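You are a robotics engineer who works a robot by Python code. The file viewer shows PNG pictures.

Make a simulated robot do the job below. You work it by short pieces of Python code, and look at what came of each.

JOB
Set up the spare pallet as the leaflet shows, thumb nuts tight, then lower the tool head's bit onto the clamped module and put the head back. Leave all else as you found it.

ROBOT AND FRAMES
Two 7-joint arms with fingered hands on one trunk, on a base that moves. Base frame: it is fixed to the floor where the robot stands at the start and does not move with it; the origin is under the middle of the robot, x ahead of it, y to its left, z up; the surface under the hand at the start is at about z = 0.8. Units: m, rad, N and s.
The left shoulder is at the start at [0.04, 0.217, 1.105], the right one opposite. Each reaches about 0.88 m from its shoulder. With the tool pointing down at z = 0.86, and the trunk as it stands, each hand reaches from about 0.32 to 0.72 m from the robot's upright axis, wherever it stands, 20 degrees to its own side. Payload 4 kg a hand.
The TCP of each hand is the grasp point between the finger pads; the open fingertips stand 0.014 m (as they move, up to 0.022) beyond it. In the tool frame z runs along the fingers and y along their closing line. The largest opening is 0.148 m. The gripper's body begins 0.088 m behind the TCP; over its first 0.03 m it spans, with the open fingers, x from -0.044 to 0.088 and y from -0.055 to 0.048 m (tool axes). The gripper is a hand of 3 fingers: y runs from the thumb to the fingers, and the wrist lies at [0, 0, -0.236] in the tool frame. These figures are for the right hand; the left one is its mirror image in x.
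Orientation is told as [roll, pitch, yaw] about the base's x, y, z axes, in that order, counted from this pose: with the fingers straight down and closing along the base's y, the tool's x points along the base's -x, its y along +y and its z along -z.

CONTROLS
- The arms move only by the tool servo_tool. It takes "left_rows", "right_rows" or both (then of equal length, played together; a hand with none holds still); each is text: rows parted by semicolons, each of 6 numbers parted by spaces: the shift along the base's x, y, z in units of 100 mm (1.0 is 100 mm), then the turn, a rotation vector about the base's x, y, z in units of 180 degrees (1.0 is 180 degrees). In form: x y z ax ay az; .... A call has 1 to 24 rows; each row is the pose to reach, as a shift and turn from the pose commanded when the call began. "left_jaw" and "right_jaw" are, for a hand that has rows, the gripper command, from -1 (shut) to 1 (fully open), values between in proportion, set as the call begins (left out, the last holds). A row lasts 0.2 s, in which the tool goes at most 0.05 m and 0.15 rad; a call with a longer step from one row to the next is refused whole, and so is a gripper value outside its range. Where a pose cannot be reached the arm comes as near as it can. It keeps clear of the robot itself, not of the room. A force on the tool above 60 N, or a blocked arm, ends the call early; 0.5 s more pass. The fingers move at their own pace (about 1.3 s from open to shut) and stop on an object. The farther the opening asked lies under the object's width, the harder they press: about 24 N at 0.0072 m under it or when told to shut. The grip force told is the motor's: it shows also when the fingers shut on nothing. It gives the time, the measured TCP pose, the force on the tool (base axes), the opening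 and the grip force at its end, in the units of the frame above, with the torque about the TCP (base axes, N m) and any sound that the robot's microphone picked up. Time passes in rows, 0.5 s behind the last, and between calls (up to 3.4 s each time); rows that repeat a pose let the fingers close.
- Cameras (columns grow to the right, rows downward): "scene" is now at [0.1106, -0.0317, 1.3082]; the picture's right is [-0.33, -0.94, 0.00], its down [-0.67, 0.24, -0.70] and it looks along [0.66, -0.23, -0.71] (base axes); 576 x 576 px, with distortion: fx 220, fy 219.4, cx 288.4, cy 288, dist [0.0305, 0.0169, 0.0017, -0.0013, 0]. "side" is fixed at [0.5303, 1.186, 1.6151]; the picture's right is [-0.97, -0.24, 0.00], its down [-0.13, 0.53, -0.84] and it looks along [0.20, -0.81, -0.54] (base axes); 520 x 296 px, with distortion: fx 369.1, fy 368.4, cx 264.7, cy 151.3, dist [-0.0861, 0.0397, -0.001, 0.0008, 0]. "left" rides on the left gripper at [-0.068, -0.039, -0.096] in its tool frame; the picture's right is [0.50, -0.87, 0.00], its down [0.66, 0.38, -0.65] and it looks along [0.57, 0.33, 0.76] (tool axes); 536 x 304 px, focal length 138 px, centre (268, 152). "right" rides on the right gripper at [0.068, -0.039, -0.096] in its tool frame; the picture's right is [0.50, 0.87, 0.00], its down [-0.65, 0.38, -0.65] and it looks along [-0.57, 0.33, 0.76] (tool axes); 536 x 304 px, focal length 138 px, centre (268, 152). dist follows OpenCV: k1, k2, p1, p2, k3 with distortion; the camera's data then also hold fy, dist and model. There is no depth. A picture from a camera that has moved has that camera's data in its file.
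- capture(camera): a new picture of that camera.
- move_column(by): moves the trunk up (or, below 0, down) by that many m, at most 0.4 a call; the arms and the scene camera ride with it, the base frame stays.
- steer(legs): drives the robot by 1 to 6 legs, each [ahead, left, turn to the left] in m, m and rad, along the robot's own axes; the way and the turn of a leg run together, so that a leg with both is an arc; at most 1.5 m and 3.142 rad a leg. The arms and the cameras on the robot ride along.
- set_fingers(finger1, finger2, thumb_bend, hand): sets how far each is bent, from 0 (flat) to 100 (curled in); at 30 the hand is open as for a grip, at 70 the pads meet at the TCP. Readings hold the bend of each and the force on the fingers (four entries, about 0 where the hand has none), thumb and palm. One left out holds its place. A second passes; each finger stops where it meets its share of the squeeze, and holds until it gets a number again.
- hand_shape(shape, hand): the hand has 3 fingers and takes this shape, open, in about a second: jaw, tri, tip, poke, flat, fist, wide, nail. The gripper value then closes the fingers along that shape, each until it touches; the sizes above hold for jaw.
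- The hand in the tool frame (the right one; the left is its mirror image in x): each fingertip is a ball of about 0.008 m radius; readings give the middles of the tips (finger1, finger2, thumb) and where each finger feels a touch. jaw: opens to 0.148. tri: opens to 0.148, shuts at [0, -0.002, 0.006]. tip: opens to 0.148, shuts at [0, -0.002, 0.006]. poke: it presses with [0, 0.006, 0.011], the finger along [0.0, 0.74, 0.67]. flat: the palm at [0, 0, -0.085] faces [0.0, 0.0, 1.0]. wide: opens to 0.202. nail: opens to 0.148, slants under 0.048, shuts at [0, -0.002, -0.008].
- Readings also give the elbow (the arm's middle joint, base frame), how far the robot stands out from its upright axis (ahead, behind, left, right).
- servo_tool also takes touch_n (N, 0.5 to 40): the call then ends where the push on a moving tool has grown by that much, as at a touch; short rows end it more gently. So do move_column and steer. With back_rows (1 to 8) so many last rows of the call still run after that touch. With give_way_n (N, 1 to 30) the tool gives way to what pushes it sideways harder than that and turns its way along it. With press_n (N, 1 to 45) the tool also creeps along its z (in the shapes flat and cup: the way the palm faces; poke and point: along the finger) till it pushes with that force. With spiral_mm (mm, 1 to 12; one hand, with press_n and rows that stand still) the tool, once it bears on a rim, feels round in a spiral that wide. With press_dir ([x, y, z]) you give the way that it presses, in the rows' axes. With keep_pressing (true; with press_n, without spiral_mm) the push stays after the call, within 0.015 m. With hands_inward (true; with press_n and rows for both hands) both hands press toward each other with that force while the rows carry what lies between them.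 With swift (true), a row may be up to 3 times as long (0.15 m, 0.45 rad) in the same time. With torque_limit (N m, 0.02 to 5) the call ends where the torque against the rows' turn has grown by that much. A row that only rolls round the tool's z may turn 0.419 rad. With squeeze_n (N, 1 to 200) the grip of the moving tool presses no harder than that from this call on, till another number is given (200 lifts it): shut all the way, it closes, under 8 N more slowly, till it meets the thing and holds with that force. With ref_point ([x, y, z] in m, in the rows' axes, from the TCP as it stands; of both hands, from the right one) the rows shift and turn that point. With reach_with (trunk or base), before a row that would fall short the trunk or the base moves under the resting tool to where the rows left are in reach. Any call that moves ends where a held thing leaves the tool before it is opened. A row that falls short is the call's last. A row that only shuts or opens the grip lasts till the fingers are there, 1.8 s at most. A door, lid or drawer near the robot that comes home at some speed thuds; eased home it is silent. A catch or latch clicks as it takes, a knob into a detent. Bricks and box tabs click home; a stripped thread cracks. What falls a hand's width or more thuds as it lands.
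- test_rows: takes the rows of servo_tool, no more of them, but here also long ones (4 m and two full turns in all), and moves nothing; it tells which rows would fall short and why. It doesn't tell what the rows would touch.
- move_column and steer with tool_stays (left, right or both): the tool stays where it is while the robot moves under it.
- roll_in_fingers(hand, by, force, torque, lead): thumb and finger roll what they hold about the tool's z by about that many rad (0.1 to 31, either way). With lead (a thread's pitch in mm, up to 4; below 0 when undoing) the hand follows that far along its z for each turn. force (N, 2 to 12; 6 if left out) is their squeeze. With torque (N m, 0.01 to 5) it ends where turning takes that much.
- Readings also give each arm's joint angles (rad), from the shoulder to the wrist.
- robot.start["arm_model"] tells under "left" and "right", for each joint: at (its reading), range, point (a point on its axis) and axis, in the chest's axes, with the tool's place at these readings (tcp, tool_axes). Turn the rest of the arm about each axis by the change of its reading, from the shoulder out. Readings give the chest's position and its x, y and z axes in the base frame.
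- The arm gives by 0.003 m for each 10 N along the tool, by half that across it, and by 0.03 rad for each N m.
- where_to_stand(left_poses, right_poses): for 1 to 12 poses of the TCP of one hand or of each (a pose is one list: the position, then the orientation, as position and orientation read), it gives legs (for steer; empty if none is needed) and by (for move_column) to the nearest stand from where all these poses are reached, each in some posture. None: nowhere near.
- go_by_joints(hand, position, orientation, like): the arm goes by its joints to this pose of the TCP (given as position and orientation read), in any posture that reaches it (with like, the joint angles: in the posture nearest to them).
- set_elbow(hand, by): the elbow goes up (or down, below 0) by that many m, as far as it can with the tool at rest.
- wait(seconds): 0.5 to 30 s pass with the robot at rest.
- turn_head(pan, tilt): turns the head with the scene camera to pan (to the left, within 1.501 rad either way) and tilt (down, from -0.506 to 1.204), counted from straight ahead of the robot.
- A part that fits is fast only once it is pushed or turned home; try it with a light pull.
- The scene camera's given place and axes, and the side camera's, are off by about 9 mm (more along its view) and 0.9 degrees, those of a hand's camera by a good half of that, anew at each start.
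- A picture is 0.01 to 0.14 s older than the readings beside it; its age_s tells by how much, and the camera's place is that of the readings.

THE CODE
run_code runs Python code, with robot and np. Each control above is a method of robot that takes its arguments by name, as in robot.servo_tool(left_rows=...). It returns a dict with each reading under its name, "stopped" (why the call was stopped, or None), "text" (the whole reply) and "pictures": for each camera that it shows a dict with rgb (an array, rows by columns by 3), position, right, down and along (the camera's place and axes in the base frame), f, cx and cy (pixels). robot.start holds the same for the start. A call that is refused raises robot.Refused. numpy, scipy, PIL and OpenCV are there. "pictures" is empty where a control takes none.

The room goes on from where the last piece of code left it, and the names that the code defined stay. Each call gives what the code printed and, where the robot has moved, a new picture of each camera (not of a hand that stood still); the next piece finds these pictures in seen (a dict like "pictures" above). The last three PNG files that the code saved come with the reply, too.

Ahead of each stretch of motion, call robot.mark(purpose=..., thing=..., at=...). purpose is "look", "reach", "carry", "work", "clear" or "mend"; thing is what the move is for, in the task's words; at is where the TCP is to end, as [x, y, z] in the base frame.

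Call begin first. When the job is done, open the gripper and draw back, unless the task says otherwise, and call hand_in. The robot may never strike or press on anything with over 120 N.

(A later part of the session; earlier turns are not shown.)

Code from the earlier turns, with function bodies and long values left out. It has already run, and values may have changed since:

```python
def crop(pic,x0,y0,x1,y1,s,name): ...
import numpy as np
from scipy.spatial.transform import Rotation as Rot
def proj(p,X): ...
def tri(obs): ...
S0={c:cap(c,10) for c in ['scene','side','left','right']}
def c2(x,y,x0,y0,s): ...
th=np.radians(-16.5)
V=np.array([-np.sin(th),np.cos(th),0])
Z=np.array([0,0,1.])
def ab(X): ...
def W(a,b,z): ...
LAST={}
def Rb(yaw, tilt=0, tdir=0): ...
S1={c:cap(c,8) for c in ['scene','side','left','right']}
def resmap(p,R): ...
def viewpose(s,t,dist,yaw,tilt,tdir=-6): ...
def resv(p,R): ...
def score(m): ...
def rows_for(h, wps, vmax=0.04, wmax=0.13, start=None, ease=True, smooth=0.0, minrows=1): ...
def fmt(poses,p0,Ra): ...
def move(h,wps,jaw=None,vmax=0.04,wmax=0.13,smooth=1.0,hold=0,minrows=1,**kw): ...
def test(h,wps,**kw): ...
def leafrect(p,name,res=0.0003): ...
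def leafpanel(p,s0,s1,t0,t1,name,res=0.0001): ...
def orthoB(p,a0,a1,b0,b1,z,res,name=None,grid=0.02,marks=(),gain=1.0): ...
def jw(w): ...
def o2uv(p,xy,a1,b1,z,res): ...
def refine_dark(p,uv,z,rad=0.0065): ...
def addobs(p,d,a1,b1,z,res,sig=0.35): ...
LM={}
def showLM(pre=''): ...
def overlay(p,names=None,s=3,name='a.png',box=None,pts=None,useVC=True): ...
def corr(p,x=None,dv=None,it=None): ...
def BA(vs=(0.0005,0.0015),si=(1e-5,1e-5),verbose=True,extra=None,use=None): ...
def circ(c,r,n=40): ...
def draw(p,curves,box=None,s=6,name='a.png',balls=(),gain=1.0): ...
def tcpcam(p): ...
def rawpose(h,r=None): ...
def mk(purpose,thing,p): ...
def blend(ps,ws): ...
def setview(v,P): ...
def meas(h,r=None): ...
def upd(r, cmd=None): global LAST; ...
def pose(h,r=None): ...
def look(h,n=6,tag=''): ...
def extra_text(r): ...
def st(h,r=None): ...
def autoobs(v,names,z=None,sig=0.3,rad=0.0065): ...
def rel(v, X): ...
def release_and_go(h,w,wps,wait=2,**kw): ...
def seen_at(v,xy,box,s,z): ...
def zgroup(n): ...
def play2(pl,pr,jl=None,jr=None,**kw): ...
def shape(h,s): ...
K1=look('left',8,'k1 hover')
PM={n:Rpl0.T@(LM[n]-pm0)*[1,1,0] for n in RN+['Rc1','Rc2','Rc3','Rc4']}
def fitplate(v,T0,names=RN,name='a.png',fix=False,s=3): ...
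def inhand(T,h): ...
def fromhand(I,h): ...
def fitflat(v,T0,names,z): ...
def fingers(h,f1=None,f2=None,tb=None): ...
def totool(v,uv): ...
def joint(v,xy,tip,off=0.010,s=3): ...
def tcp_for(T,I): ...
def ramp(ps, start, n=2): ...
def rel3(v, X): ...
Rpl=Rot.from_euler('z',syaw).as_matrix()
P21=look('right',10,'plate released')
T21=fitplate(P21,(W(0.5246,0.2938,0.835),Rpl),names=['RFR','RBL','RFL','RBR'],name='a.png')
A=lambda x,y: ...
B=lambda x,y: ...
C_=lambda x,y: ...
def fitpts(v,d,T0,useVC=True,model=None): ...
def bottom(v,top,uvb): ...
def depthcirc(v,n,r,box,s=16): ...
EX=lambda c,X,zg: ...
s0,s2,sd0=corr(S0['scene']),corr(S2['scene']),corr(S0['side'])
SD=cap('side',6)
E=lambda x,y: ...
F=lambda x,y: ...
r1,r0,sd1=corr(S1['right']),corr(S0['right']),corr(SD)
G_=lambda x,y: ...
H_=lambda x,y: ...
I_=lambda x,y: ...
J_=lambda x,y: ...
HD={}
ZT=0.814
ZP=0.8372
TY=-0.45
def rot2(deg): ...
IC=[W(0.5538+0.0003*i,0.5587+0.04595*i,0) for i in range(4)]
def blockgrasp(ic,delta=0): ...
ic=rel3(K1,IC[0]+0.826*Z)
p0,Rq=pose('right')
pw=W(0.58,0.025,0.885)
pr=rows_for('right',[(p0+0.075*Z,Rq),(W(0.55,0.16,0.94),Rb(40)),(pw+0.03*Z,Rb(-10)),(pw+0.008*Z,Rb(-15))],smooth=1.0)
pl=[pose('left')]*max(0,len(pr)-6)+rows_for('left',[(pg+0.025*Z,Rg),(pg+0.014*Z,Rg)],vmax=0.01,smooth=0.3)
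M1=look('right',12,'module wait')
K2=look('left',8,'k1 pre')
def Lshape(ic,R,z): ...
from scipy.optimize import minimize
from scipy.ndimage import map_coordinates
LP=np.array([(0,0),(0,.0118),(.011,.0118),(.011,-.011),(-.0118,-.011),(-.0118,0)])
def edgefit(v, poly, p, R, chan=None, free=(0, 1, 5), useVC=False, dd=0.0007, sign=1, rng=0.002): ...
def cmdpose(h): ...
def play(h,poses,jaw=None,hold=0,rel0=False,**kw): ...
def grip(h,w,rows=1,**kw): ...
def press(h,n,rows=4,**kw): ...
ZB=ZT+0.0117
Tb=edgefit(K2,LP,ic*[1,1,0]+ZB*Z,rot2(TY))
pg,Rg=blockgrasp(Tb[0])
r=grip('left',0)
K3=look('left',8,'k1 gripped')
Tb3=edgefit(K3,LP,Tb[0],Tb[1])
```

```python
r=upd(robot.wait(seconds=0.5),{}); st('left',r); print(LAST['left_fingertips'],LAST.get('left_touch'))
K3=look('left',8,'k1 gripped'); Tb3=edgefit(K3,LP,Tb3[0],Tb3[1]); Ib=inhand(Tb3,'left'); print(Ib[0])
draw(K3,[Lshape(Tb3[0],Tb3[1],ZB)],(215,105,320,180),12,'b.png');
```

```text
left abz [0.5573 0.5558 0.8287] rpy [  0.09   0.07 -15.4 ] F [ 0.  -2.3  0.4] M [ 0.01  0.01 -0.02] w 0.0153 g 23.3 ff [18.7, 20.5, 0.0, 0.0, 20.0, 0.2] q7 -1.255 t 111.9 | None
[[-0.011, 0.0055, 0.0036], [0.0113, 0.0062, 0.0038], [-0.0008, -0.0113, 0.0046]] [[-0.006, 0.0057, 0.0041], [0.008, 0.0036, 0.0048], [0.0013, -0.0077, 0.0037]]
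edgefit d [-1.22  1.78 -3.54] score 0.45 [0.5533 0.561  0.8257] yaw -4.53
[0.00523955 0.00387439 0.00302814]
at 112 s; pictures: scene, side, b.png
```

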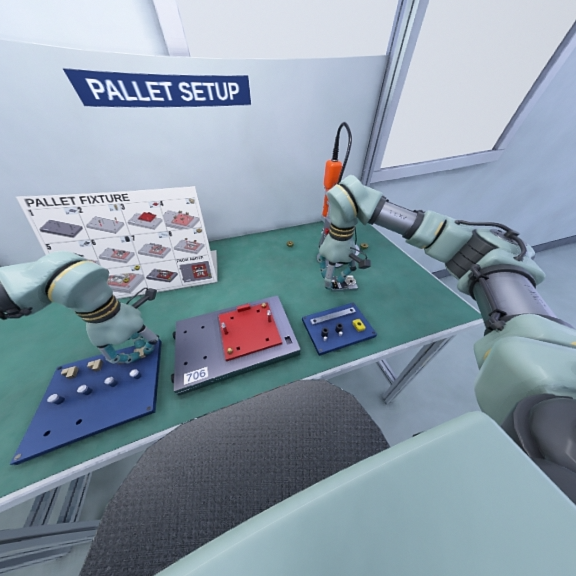

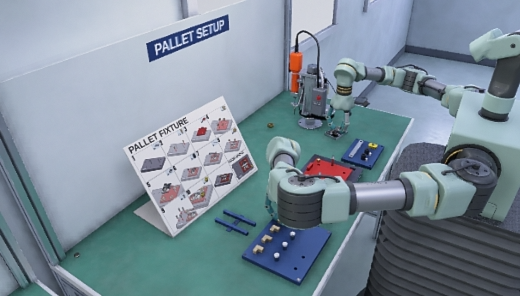

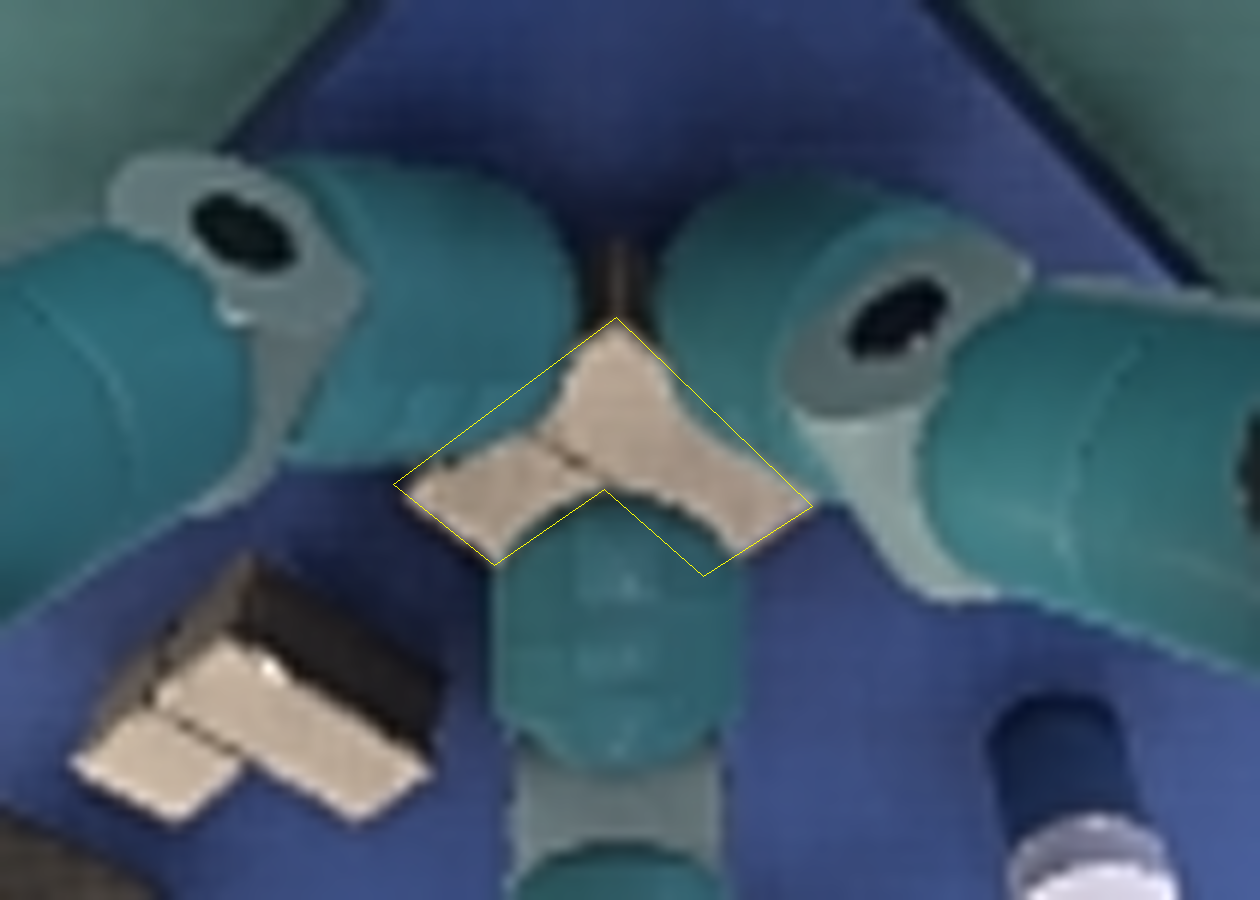

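```python
TP=fitpts(P21,dict(Rc2=A(528,2),Rc3=A(1430,714),Rc4=B(318,262),RBR=A(603,463),RBL=B(545,162),RFL=B(1147,441),RFR=B(1496,74)),(T21[0],Rpl))
PY=-0.55; TP=(TP[0]*[1,1,0]+ZP*Z,rot2(PY))
HOLE={n:TP[0]+TP[1]@PM[n] for n in ['RBL','RBR','RFL','RFR']}; ROT={'RBR':0,'RBL':90,'RFL':180,'RFR':-90}
def blocktarget(hole,n,delta=0):
    Rk=rot2(PY+ROT[n]); ic=hole-Rk@np.array([0.0055,-0.0055,0]); off=np.array([0.0028,-0.0028,0]) if delta==0 else np.array([-0.0002,-0.0036,0])
    return ic+Rk@off+0.0153*Z,Rb(PY+ROT[n]-15+delta)
pt,Rt=blocktarget(HOLE['RBL'],'RBL')
p0,Rq=pose('left')
mk('carry','corner block 1',pt)
r=move('left',[(p0+0.016*Z,Rq)],vmax=0.006,smooth=0); st('left',r)
if not r['stopped']:
    r=move('left',[(p0+0.06*Z,Rq),(W(0.585,0.43,0.905),Rb(35)),(pt+0.045*Z+0.01*V,Rt),(pt+0.036*Z,Rt)],smooth=1.0); st('left',r); print(LAST['left_fingertips'],LAST.get('left_touch'))
K4=look('left',10,'BL hover'); overlay(K4,s=3,name='a.png',names=[n for n in LM if n[0] not in 'R'],pts=HOLE)
draw(K4,[],(215,95,320,170),12,'b.png',gain=1.3);
```

```text
fit [0.5242 0.2941 0.8377] rpy [-0.22  0.24 -0.58] res 0.4
left abz [0.5574 0.5559 0.8446] rpy [  0.1    0.08 -15.42] F [-0.4 -0.4 -0.1] M [-0.04  0.01 -0.02] w 0.0152 g 24.6 ff [19.5, 22.0, 0.0, 0.1, 20.5, 0.0] q7 -1.269 t 113.1 | None
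left abz [0.5653 0.3276 0.8885] rpy [ 0.08 -0.09 74.51] F [-0.2  0.  -0.9] M [-0.03  0.01  0.03] w 0.0145 g 24.7 ff [19.1, 24.6, 0.0, 0.0, 20.6, 0.1] q7 0.478 t 116.5 | None
[[-0.0098, 0.006, 0.0034], [0.0111, 0.0062, 0.0035], [-0.0008, -0.0113, 0.0046]] [[-0.0053, 0.0048, 0.0043], [0.0074, 0.0059, 0.0047], [0.001, -0.007, 0.0045]]
at 117 s; pictures: scene, left, side, a.png, b.png
```

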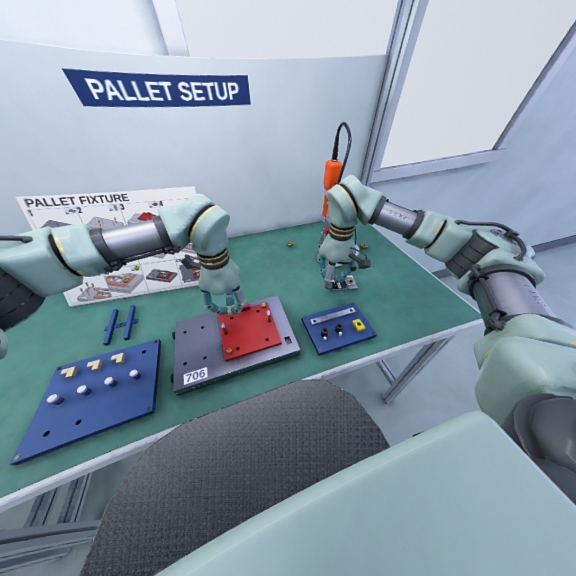

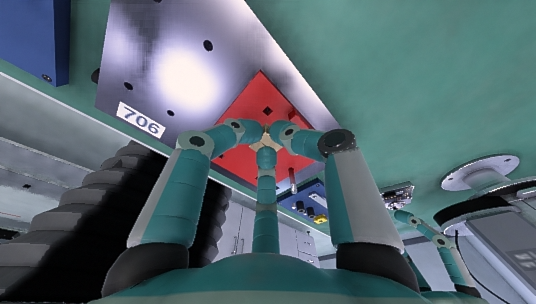

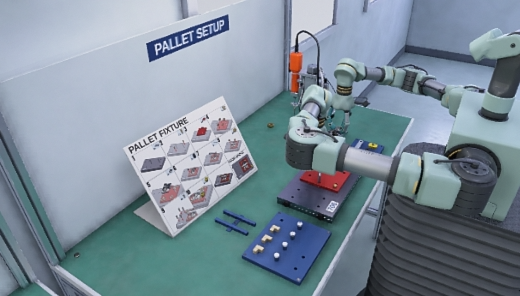

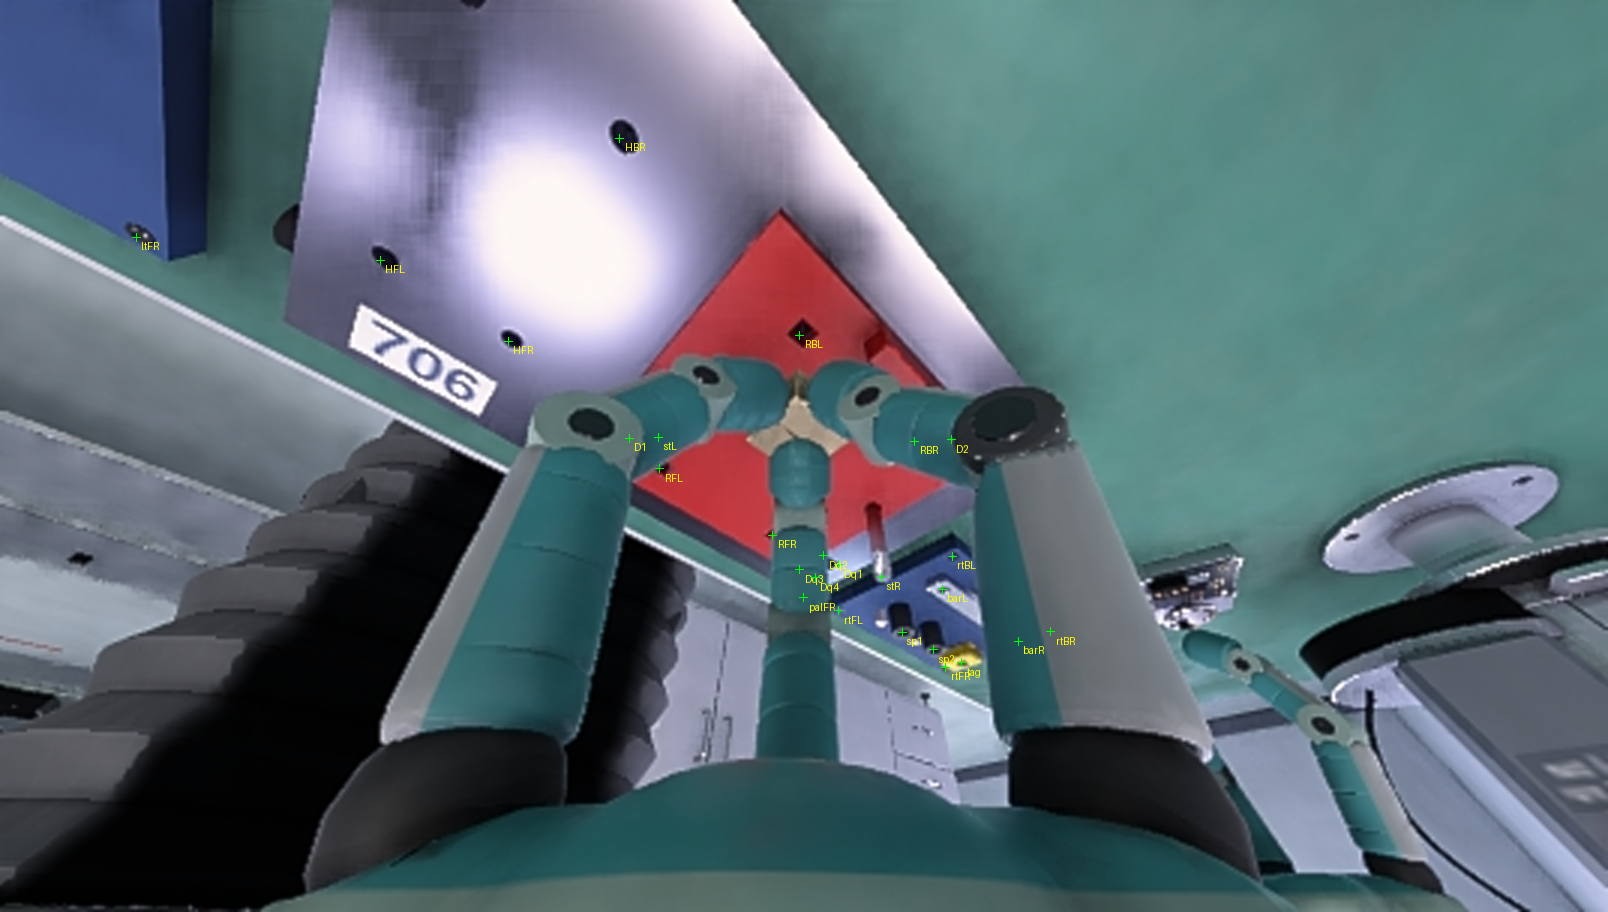

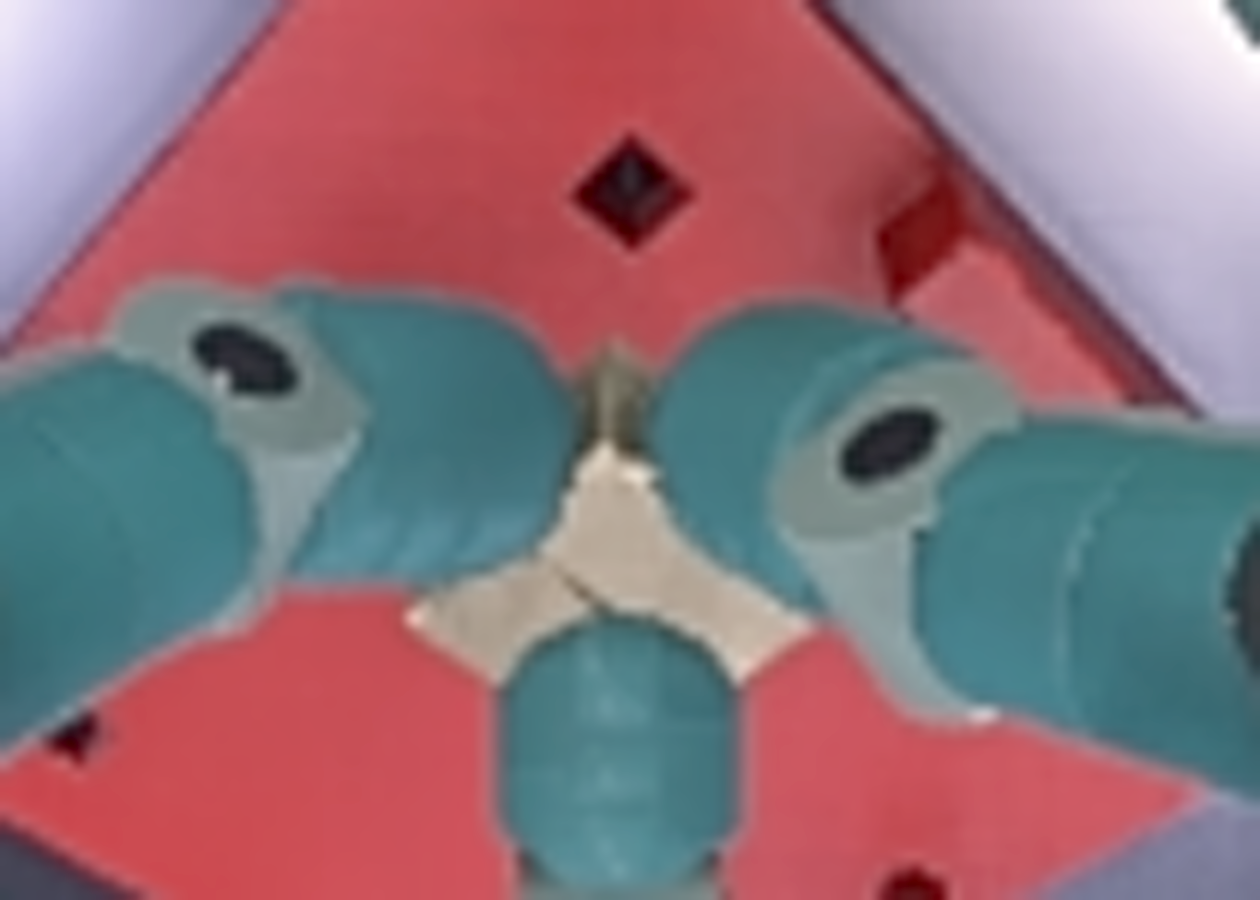

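```python
import inspect
K5=look('left',8,'K5')
t,R=pose('left'); print(ab(t), LAST['left_opening'] if 'left_opening' in LAST else [k for k in LAST.keys()])
pt,Rt=blocktarget(HOLE['RBL'],'RBL'); print(ab(pt))
Rk=rot2(PY+ROT['RBL']); ic=HOLE['RBL']-Rk@np.array([0.0055,-0.0055,0])
d=t-pt
def blockcurves(ic,Rk,zb):
    # zb = bottom of block body
    top=Lshape(ic,Rk,zb+0.0117); bot=Lshape(ic,Rk,zb)
    pc=ic*[1,1,0]+Rk@np.array([0.0055,-0.0055,0])
    sq=lambda z,h=0.004: np.array([pc+Rk@np.array([a,b,0])+z*Z for a,b in [(-h,-h),(h,-h),(h,h),(-h,h),(-h,-h)]])
    return [top,bot,sq(zb-0.006)]
def sqh(c,Rk,h=0.0045): return np.array([c+Rk@np.array([a,b,0]) for a,b in [(-h,-h),(h,-h),(h,h),(-h,h),(-h,-h)]])
draw(K5,[c+d*[1,1,0] for c in blockcurves(ic,Rk,ZP+d[2]+0.002)]+[sqh(HOLE['RBL'],Rk)],(215,95,315,175),12,'a.png')
crop(K5,215,95,315,175,12,'b.png')
```

```text
[0.5653 0.3276 0.8885] ['stopped', 'text', 'clock', 'left_position', 'left_orientation', 'left_force', 'left_moment', 'left_gripper_width', 'left_grip_force', 'left_shape', 'left_bend', 'left_finger forces', 'left_fingertips', 'left_touch', 'left_joint angles', 'left_elbow', 'right_position', 'right_orientation', 'right_force', 'right_moment', 'right_gripper_width', 'right_grip_force', 'right_shape', 'right_bend', 'right_finger forces', 'right_fingertips', 'right_joint angles', 'right_elbow', "left joints allow a turn about the tool's z of", 'trunk travel left (down, up)', 'robot x, y, heading', 'stands out', 'chest position', 'chest axes', 'head pan, tilt']
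[0.5654 0.3277 0.8525]
at 117 s; pictures: a.png, b.png
```

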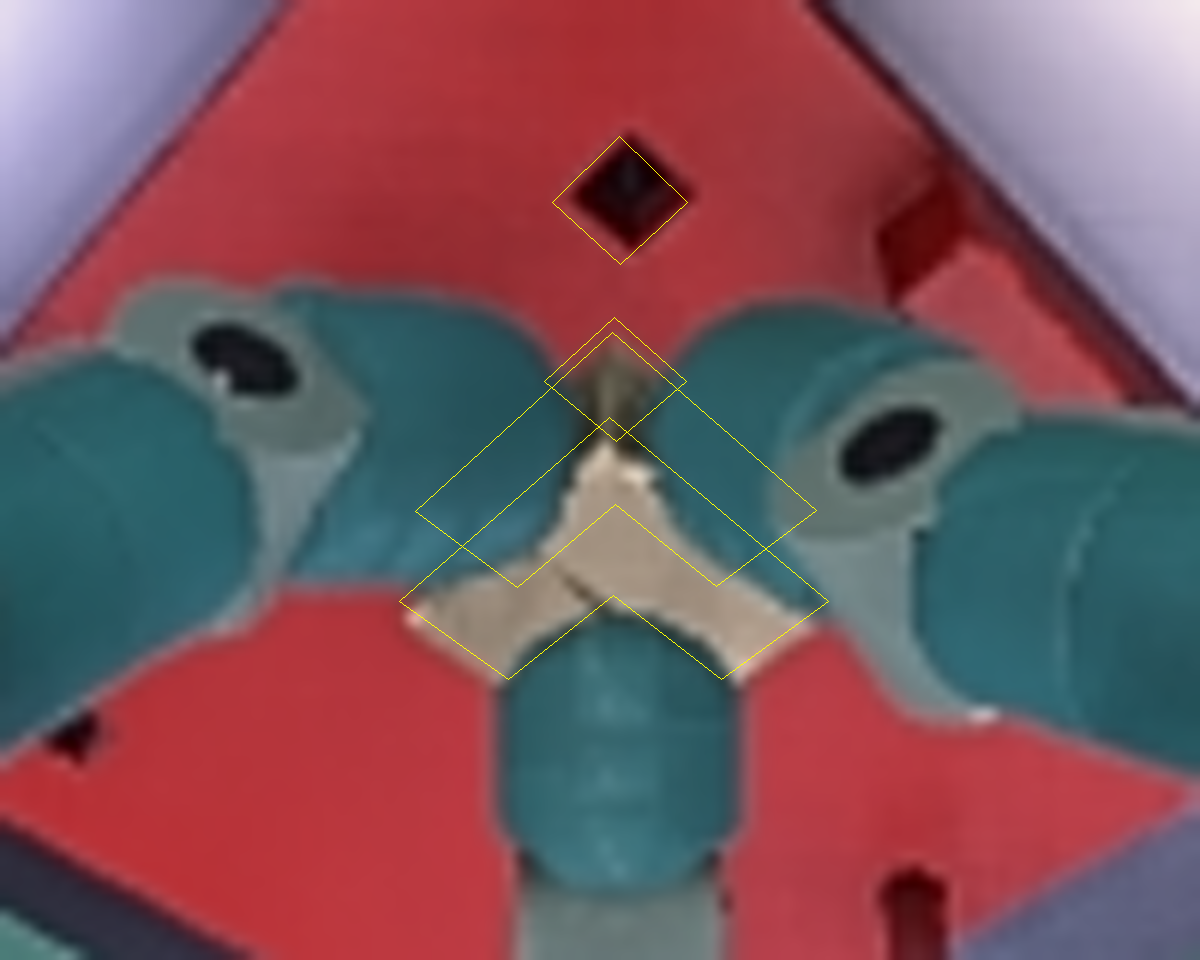

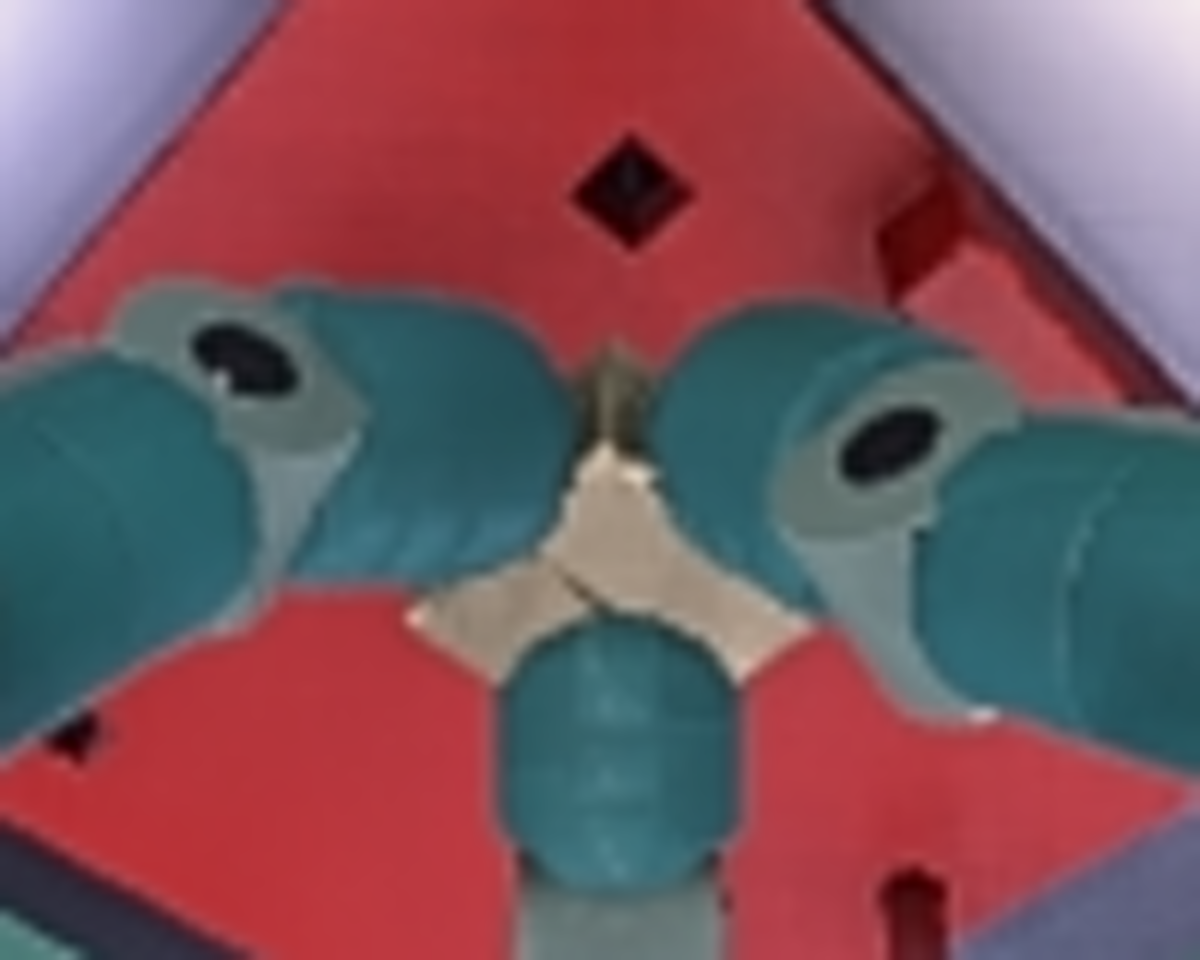

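```python
box=(215,95)
hs=seen_at(K5,(632,191),box,12,ZP); print('hole seen',ab(hs),'nominal',ab(HOLE['RBL']))
for dz in [0,0.002,0.004]:
    zt=ZP+d[2]+0.0117+dz
    P=[seen_at(K5,xy,box,12,zt) for xy in [(605,440),(403,616),(818,627),(503,684),(742,682)]]
    Pb=seen_at(K5,(613,340),box,12,zt-0.0117)
    print(dz,[ (Rk.T@(p-hs)*1000)[:2].round(1) for p in P], 'bottom corner',(Rk.T@(Pb-hs)*1000)[:2].round(1))
print(LAST['left_fingertips'],LAST['left_touch'],LAST['left_finger forces'])
for v,n in [(K1,'a.png'),(K2,'b.png'),(K3,'c.png')]:
    print(n,ab(v['tcp'][0])); crop(v,215,95,315,175,10,n)
```

```text
hole seen [0.5697 0.3303 0.8372] nominal [0.5681 0.3303 0.8372]
0 [array([ 3.5, -1.3]), array([ 3.4, 21.3]), array([-20.1,  -0.6]), array([-6.7, 21. ]), array([-20.1,   7.4])] bottom corner [ 4.2 -2.5]
0.002 [array([ 4.4, -2.3]), array([ 4.3, 19.8]), array([-18.7,  -1.6]), array([-5.6, 19.6]), array([-18.7,   6.2])] bottom corner [ 4.9 -3.4]
0.004 [array([ 5.3, -3.2]), array([ 5.2, 18.4]), array([-17.4,  -2.6]), array([-4.5, 18.2]), array([-17.4,   5.1])] bottom corner [ 5.7 -4.2]
[[-0.0098, 0.006, 0.0034], [0.0111, 0.0062, 0.0035], [-0.0008, -0.0113, 0.0046]] [[-0.0053, 0.0048, 0.0043], [0.0074, 0.0059, 0.0047], [0.001, -0.007, 0.0045]] [19.1, 24.6, 0.0, 0.0, 20.6, 0.1]
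a.png [0.5527 0.5598 0.88  ]
b.png [0.5575 0.5564 0.8435]
c.png [0.5573 0.5558 0.8287]
at 117 s; pictures: a.png, b.png, c.png
```

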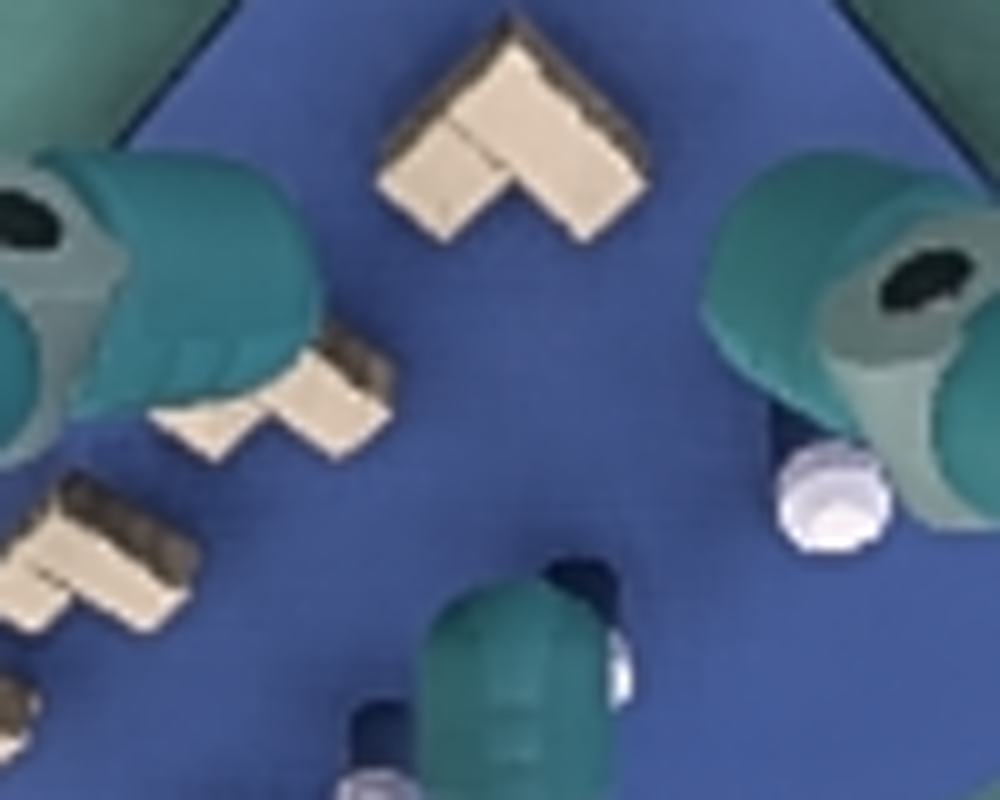

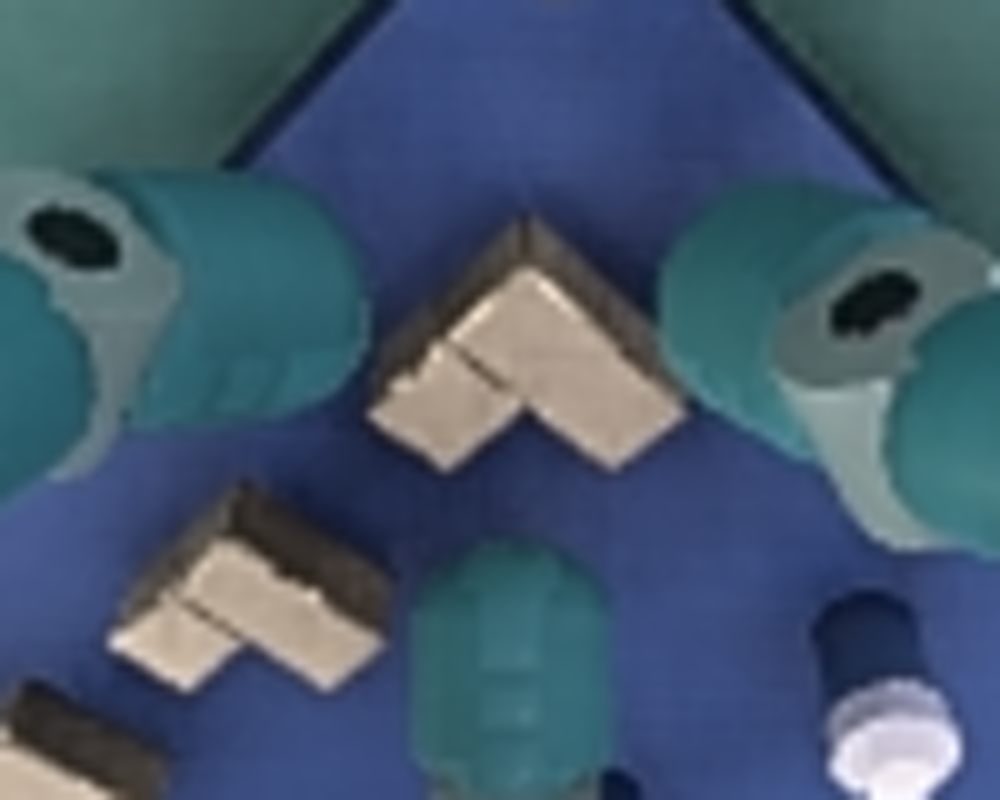

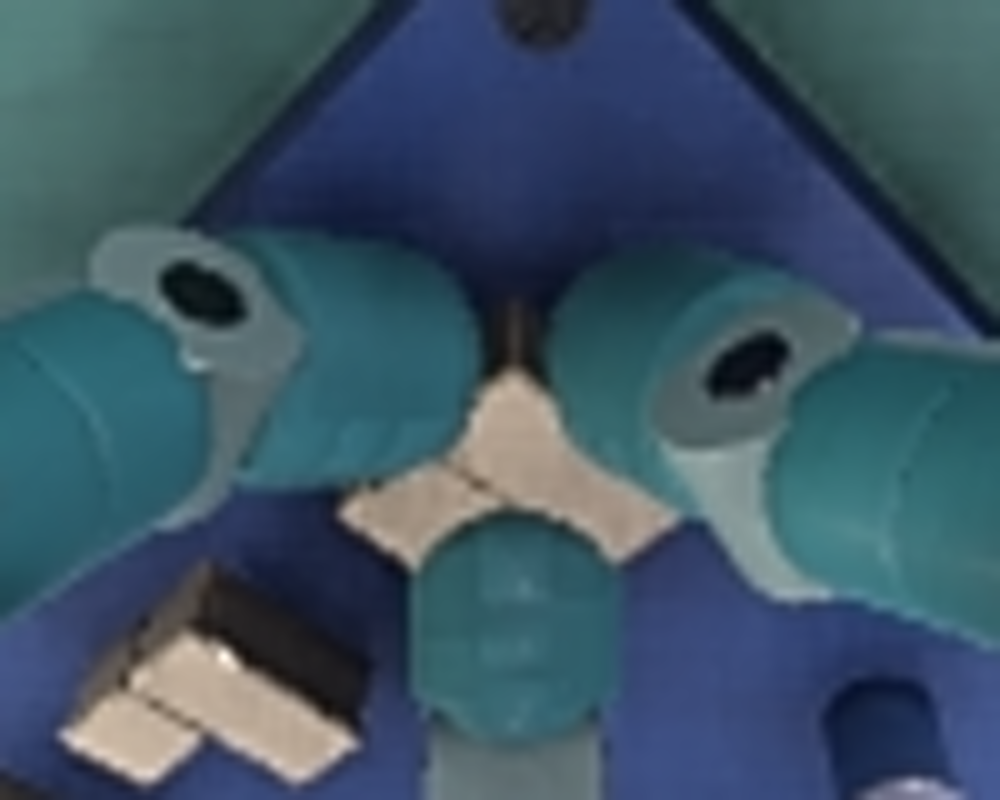

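```python
t,R=pose('left')
p1_=t+Rk@np.array([0.00135,-0.0037,0]); Rt1=Rot.from_euler('z',np.radians(0.5)).as_matrix()@R
seat=p1_*[1,1,0]+(ZP+0.0153-0.0015)*Z
mk('carry','corner block',seat)
r=move('left',[(p1_*[1,1,0]+(seat[2]+0.012)*Z,Rt)],vmax=0.02); st('left',r)
r=move('left',[(seat-0.001*Z,Rt)],vmax=0.003,touch_n=4); st('left',r); print(r['text'][:300])
K6=look('left',4,'K6'); crop(K6,195,75,335,195,8,'a.png')
```

```text
left abz [0.5688 0.3285 0.8629] rpy [-0.04 -0.09 74.43] F [-0.8 -0.1 -0.2] M [ 0.03 -0.02 -0.03] w 0.0145 g 24.0 ff [19.1, 24.7, 0.0, 0.1, 20.6, 0.0] q7 0.49 t 117.7 | None
left abz [0.5687 0.3296 0.8519] rpy [-0.17 -0.2  74.44] F [-1.   0.6  3.5] M [-0.06  0.05  0.  ] w 0.0148 g 24.0 ff [19.5, 25.5, 0.0, 0.0, 22.1, 0.0] q7 0.496 t 119.2 | None
clock: 119.2
left_position: [0.6394, 0.1542, 0.8518]
left_orientation: [-0.002, -0.004, 1.011]
left_force: [-0.8, 0.9, 3.5]
left_moment: [-0.04, 0.06, 0.0]
left_gripper_width: 0.0148
left_grip_force: 24.0
left_shape: jaw
left_bend: [69.0, 68.0, 67.0]
left_finger forces: [19.5, 25.5, 0.0, 0.0, 22.1,
at 119 s; pictures: scene, left, side, a.png
```

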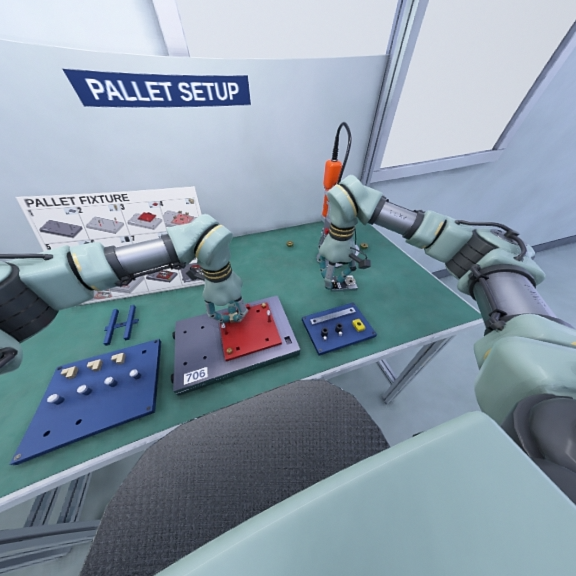

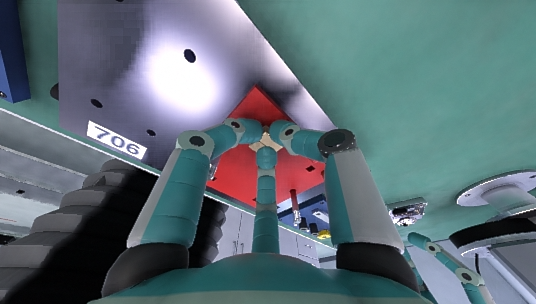

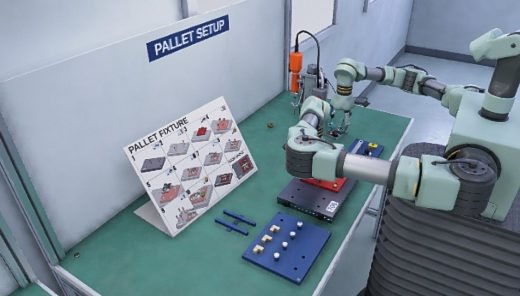

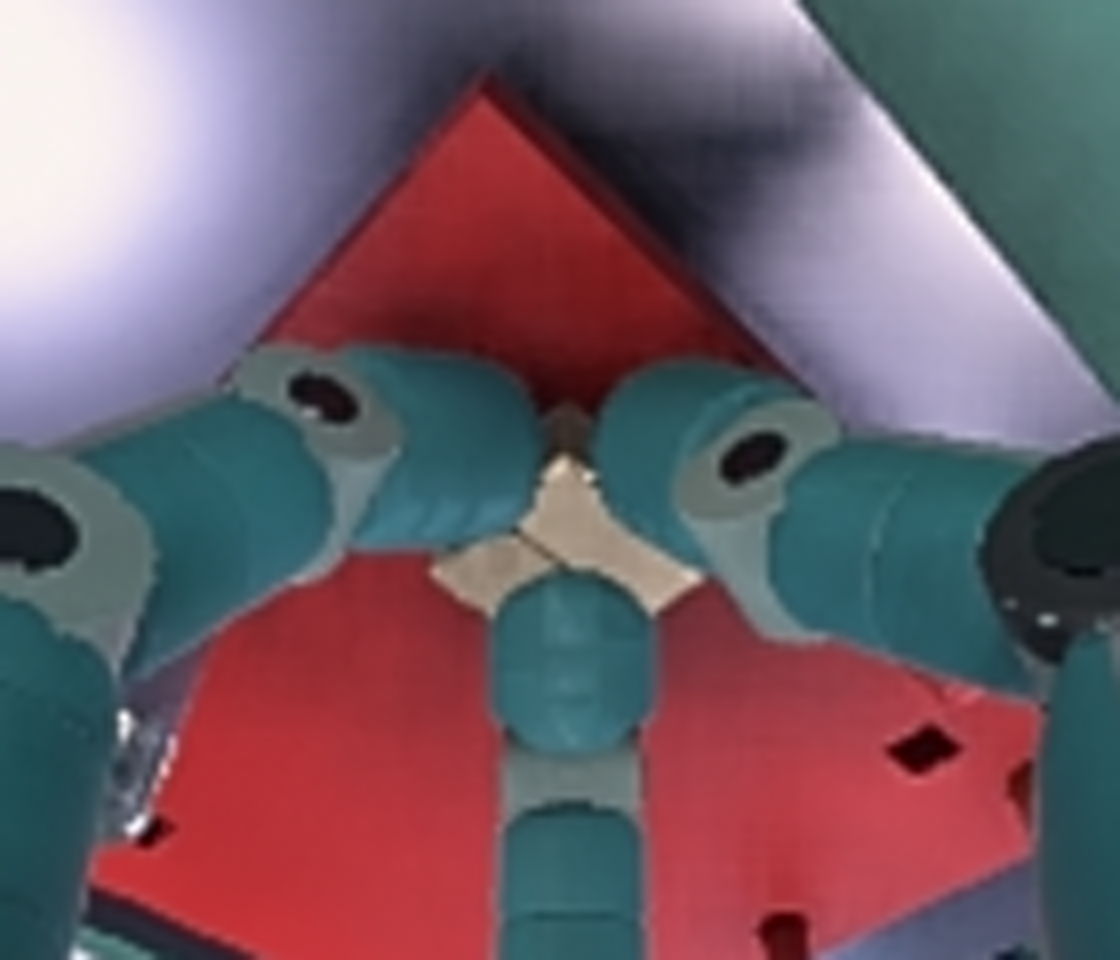

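```python
mk('work','corner block',seat)
r=press('left',15); st('left',r); print([l for l in r['text'].split('\n') if 'heard' in l or 'press' in l or 'touch' in l or 'fingertips' in l])
K7=look('left',4,'K7'); crop(K7,195,75,335,195,8,'a.png')
```

```text
left abz [0.5689 0.3289 0.8515] rpy [-0.41 -0.06 74.52] F [-2.5  4.8 14.9] M [-0.06  0.02 -0.01] w 0.0148 g 24.1 ff [20.8, 32.4, 0.0, 0.1, 28.0, 0.0] q7 0.496 t 120.1 | None
['left_fingertips: [[-0.0113, 0.0056, 0.0039], [0.0113, 0.0072, 0.0039], [-0.0008, -0.0113, 0.0046]]', 'left_touch: [[-0.0062, 0.0049, 0.0039], [0.0083, 0.0053, 0.0069], [0.0014, -0.0077, 0.0055]]', 'right_fingertips: [[0.0198, 0.0115, 0.0055], [-0.0198, 0.0119, 0.0055], [-0.0001, -0.0226, 0.0057]]']
at 120 s; pictures: scene, side, a.png
```

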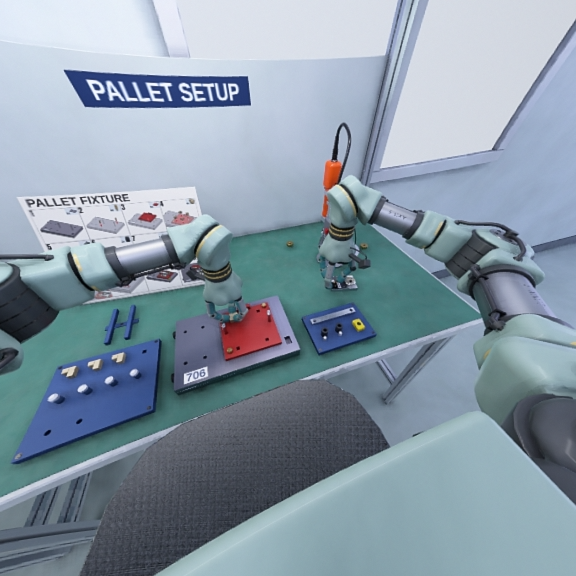

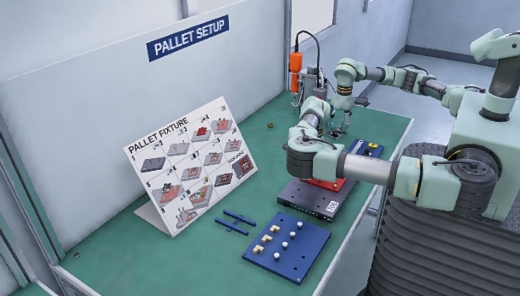

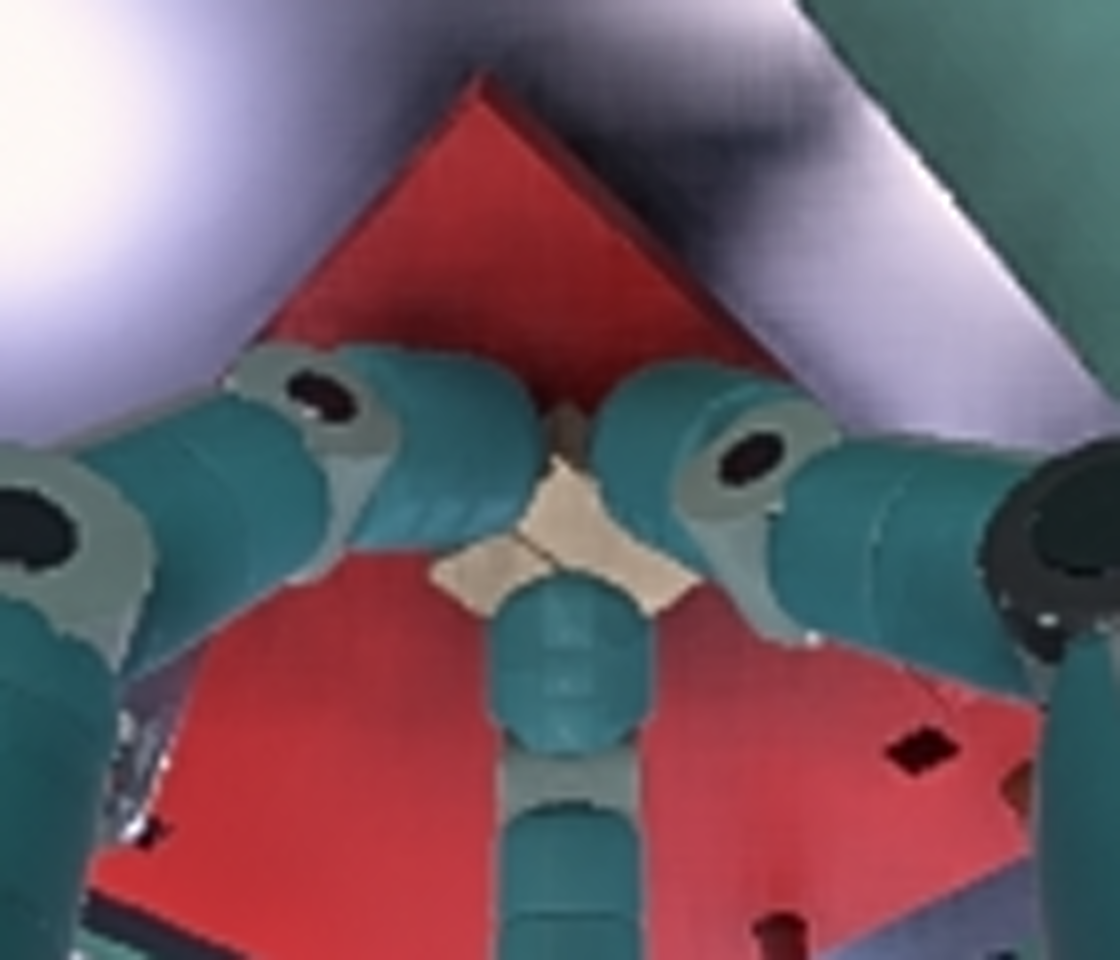

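```python
print(PM); print(LP if 'LP' in dir() else None); print(r['text'])
crop(K7,235,105,300,165,16,'b.png')
t,R=pose('left')
TPv=TP
draw(K7,[TP[0]+np.c_[np.r_[LP,LP[:1]],np.zeros(len(LP)+1)]@TP[1].T]+[sqh(HOLE[n],Rk) for n in HOLE]+blockcurves(ic,Rk,ZP)[:2],(195,75,335,195),8,'a.png')
```

```text
{'RBL': array([0.04354813, 0.03670651, 0.        ]), 'RBR': array([ 0.043706  , -0.03685908,  0.        ]), 'RD1': array([-0.05731543,  0.05588817,  0.        ]), 'RD2': array([ 0.05319039, -0.05603206, -0.        ]), 'RFL': array([-0.05399276,  0.03679303, -0.        ]), 'RFR': array([-0.05368278, -0.03694151, -0.        ]), 'RSL': array([-0.00002107,  0.05803519, -0.        ]), 'RSR': array([ 0.00002107, -0.05803519,  0.        ]), 'Rc1': array([-0.07320197,  0.07028558, -0.        ]), 'Rc2': array([ 0.06667482, -0.06967624, -0.        ]), 'Rc3': array([-0.07284961, -0.07018103, -0.        ]), 'Rc4': array([ 0.06700713,  0.06947135, -0.        ])}
[[ 0.      0.    ]
 [ 0.      0.0118]
 [ 0.011   0.0118]
 [ 0.011  -0.011 ]
 [-0.0118 -0.011 ]
 [-0.0118  0.    ]]
clock: 120.1
left_position: [0.6395, 0.154, 0.8515]
left_orientation: [-0.007, -0.001, 1.012]
left_force: [-1.0, 5.3, 14.9]
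left_mean force: [-0.64, 2.13, 10.35]
left_moment: [-0.05, 0.04, -0.01]
left_gripper_width: 0.0148
left_grip_force: 24.1
left_shape: jaw
left_bend: [69.0, 68.0, 67.0]
left_finger forces: [20.8, 32.4, 0.0, 0.1, 28.0, 0.0]
left_fingertips: [[-0.0113, 0.0056, 0.0039], [0.0113, 0.0072, 0.0039], [-0.0008, -0.0113, 0.0046]]
left_touch: [[-0.0062, 0.0049, 0.0039], [0.0083, 0.0053, 0.0069], [0.0014, -0.0077, 0.0055]]
left_joint angles: [1.536, 0.211, -1.609, 1.559, -2.196, 1.841, 0.496]
left_elbow: [0.6177, 0.4331, 1.1022]
right_position: [0.5624, -0.1405, 0.879]
right_orientation: [0.011, 0.001, -0.548]
right_force: [-0.5, -0.4, 0.4]
right_mean force: [0.21, 0.05, 0.09]
right_moment: [0.01, 0.02, -0.02]
right_gripper_width: 0.0298
right_grip_force: 0.1
right_shape: wide
right_bend: [62.0, 61.0, 62.0]
right_finger forces: [0.0, 0.0, 0.0, 0.0, 0.1, 0.1]
right_fingertips: [[0.0198, 0.0115, 0.0055], [-0.0198, 0.0119, 0.0055], [-0.0001, -0.0226, 0.0057]]
right_joint angles: [1.319, 0.873, -1.185, 1.703, -2.487, 2.21, 1.836]
right_elbow: [0.304, -0.2464, 1.0659]
left joints allow a turn about the tool's z of: [3.491, -2.793]
trunk travel left (down, up): [-0.287, 0.219]
robot x, y, heading: [0.1613, 0.297, -0.288]
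stands out: [0.578, 0.276, 0.322, 0.556]
chest position: [0.1638, 0.2952, 1.1166]
chest axes: [[0.9592, -0.2828, -0.0032], [0.2828, 0.9592, 0.0009], [0.0028, -0.0017, 1.0]]
head pan, tilt: [-0.337, 0.787]
at 120 s; pictures: b.png, a.png
```

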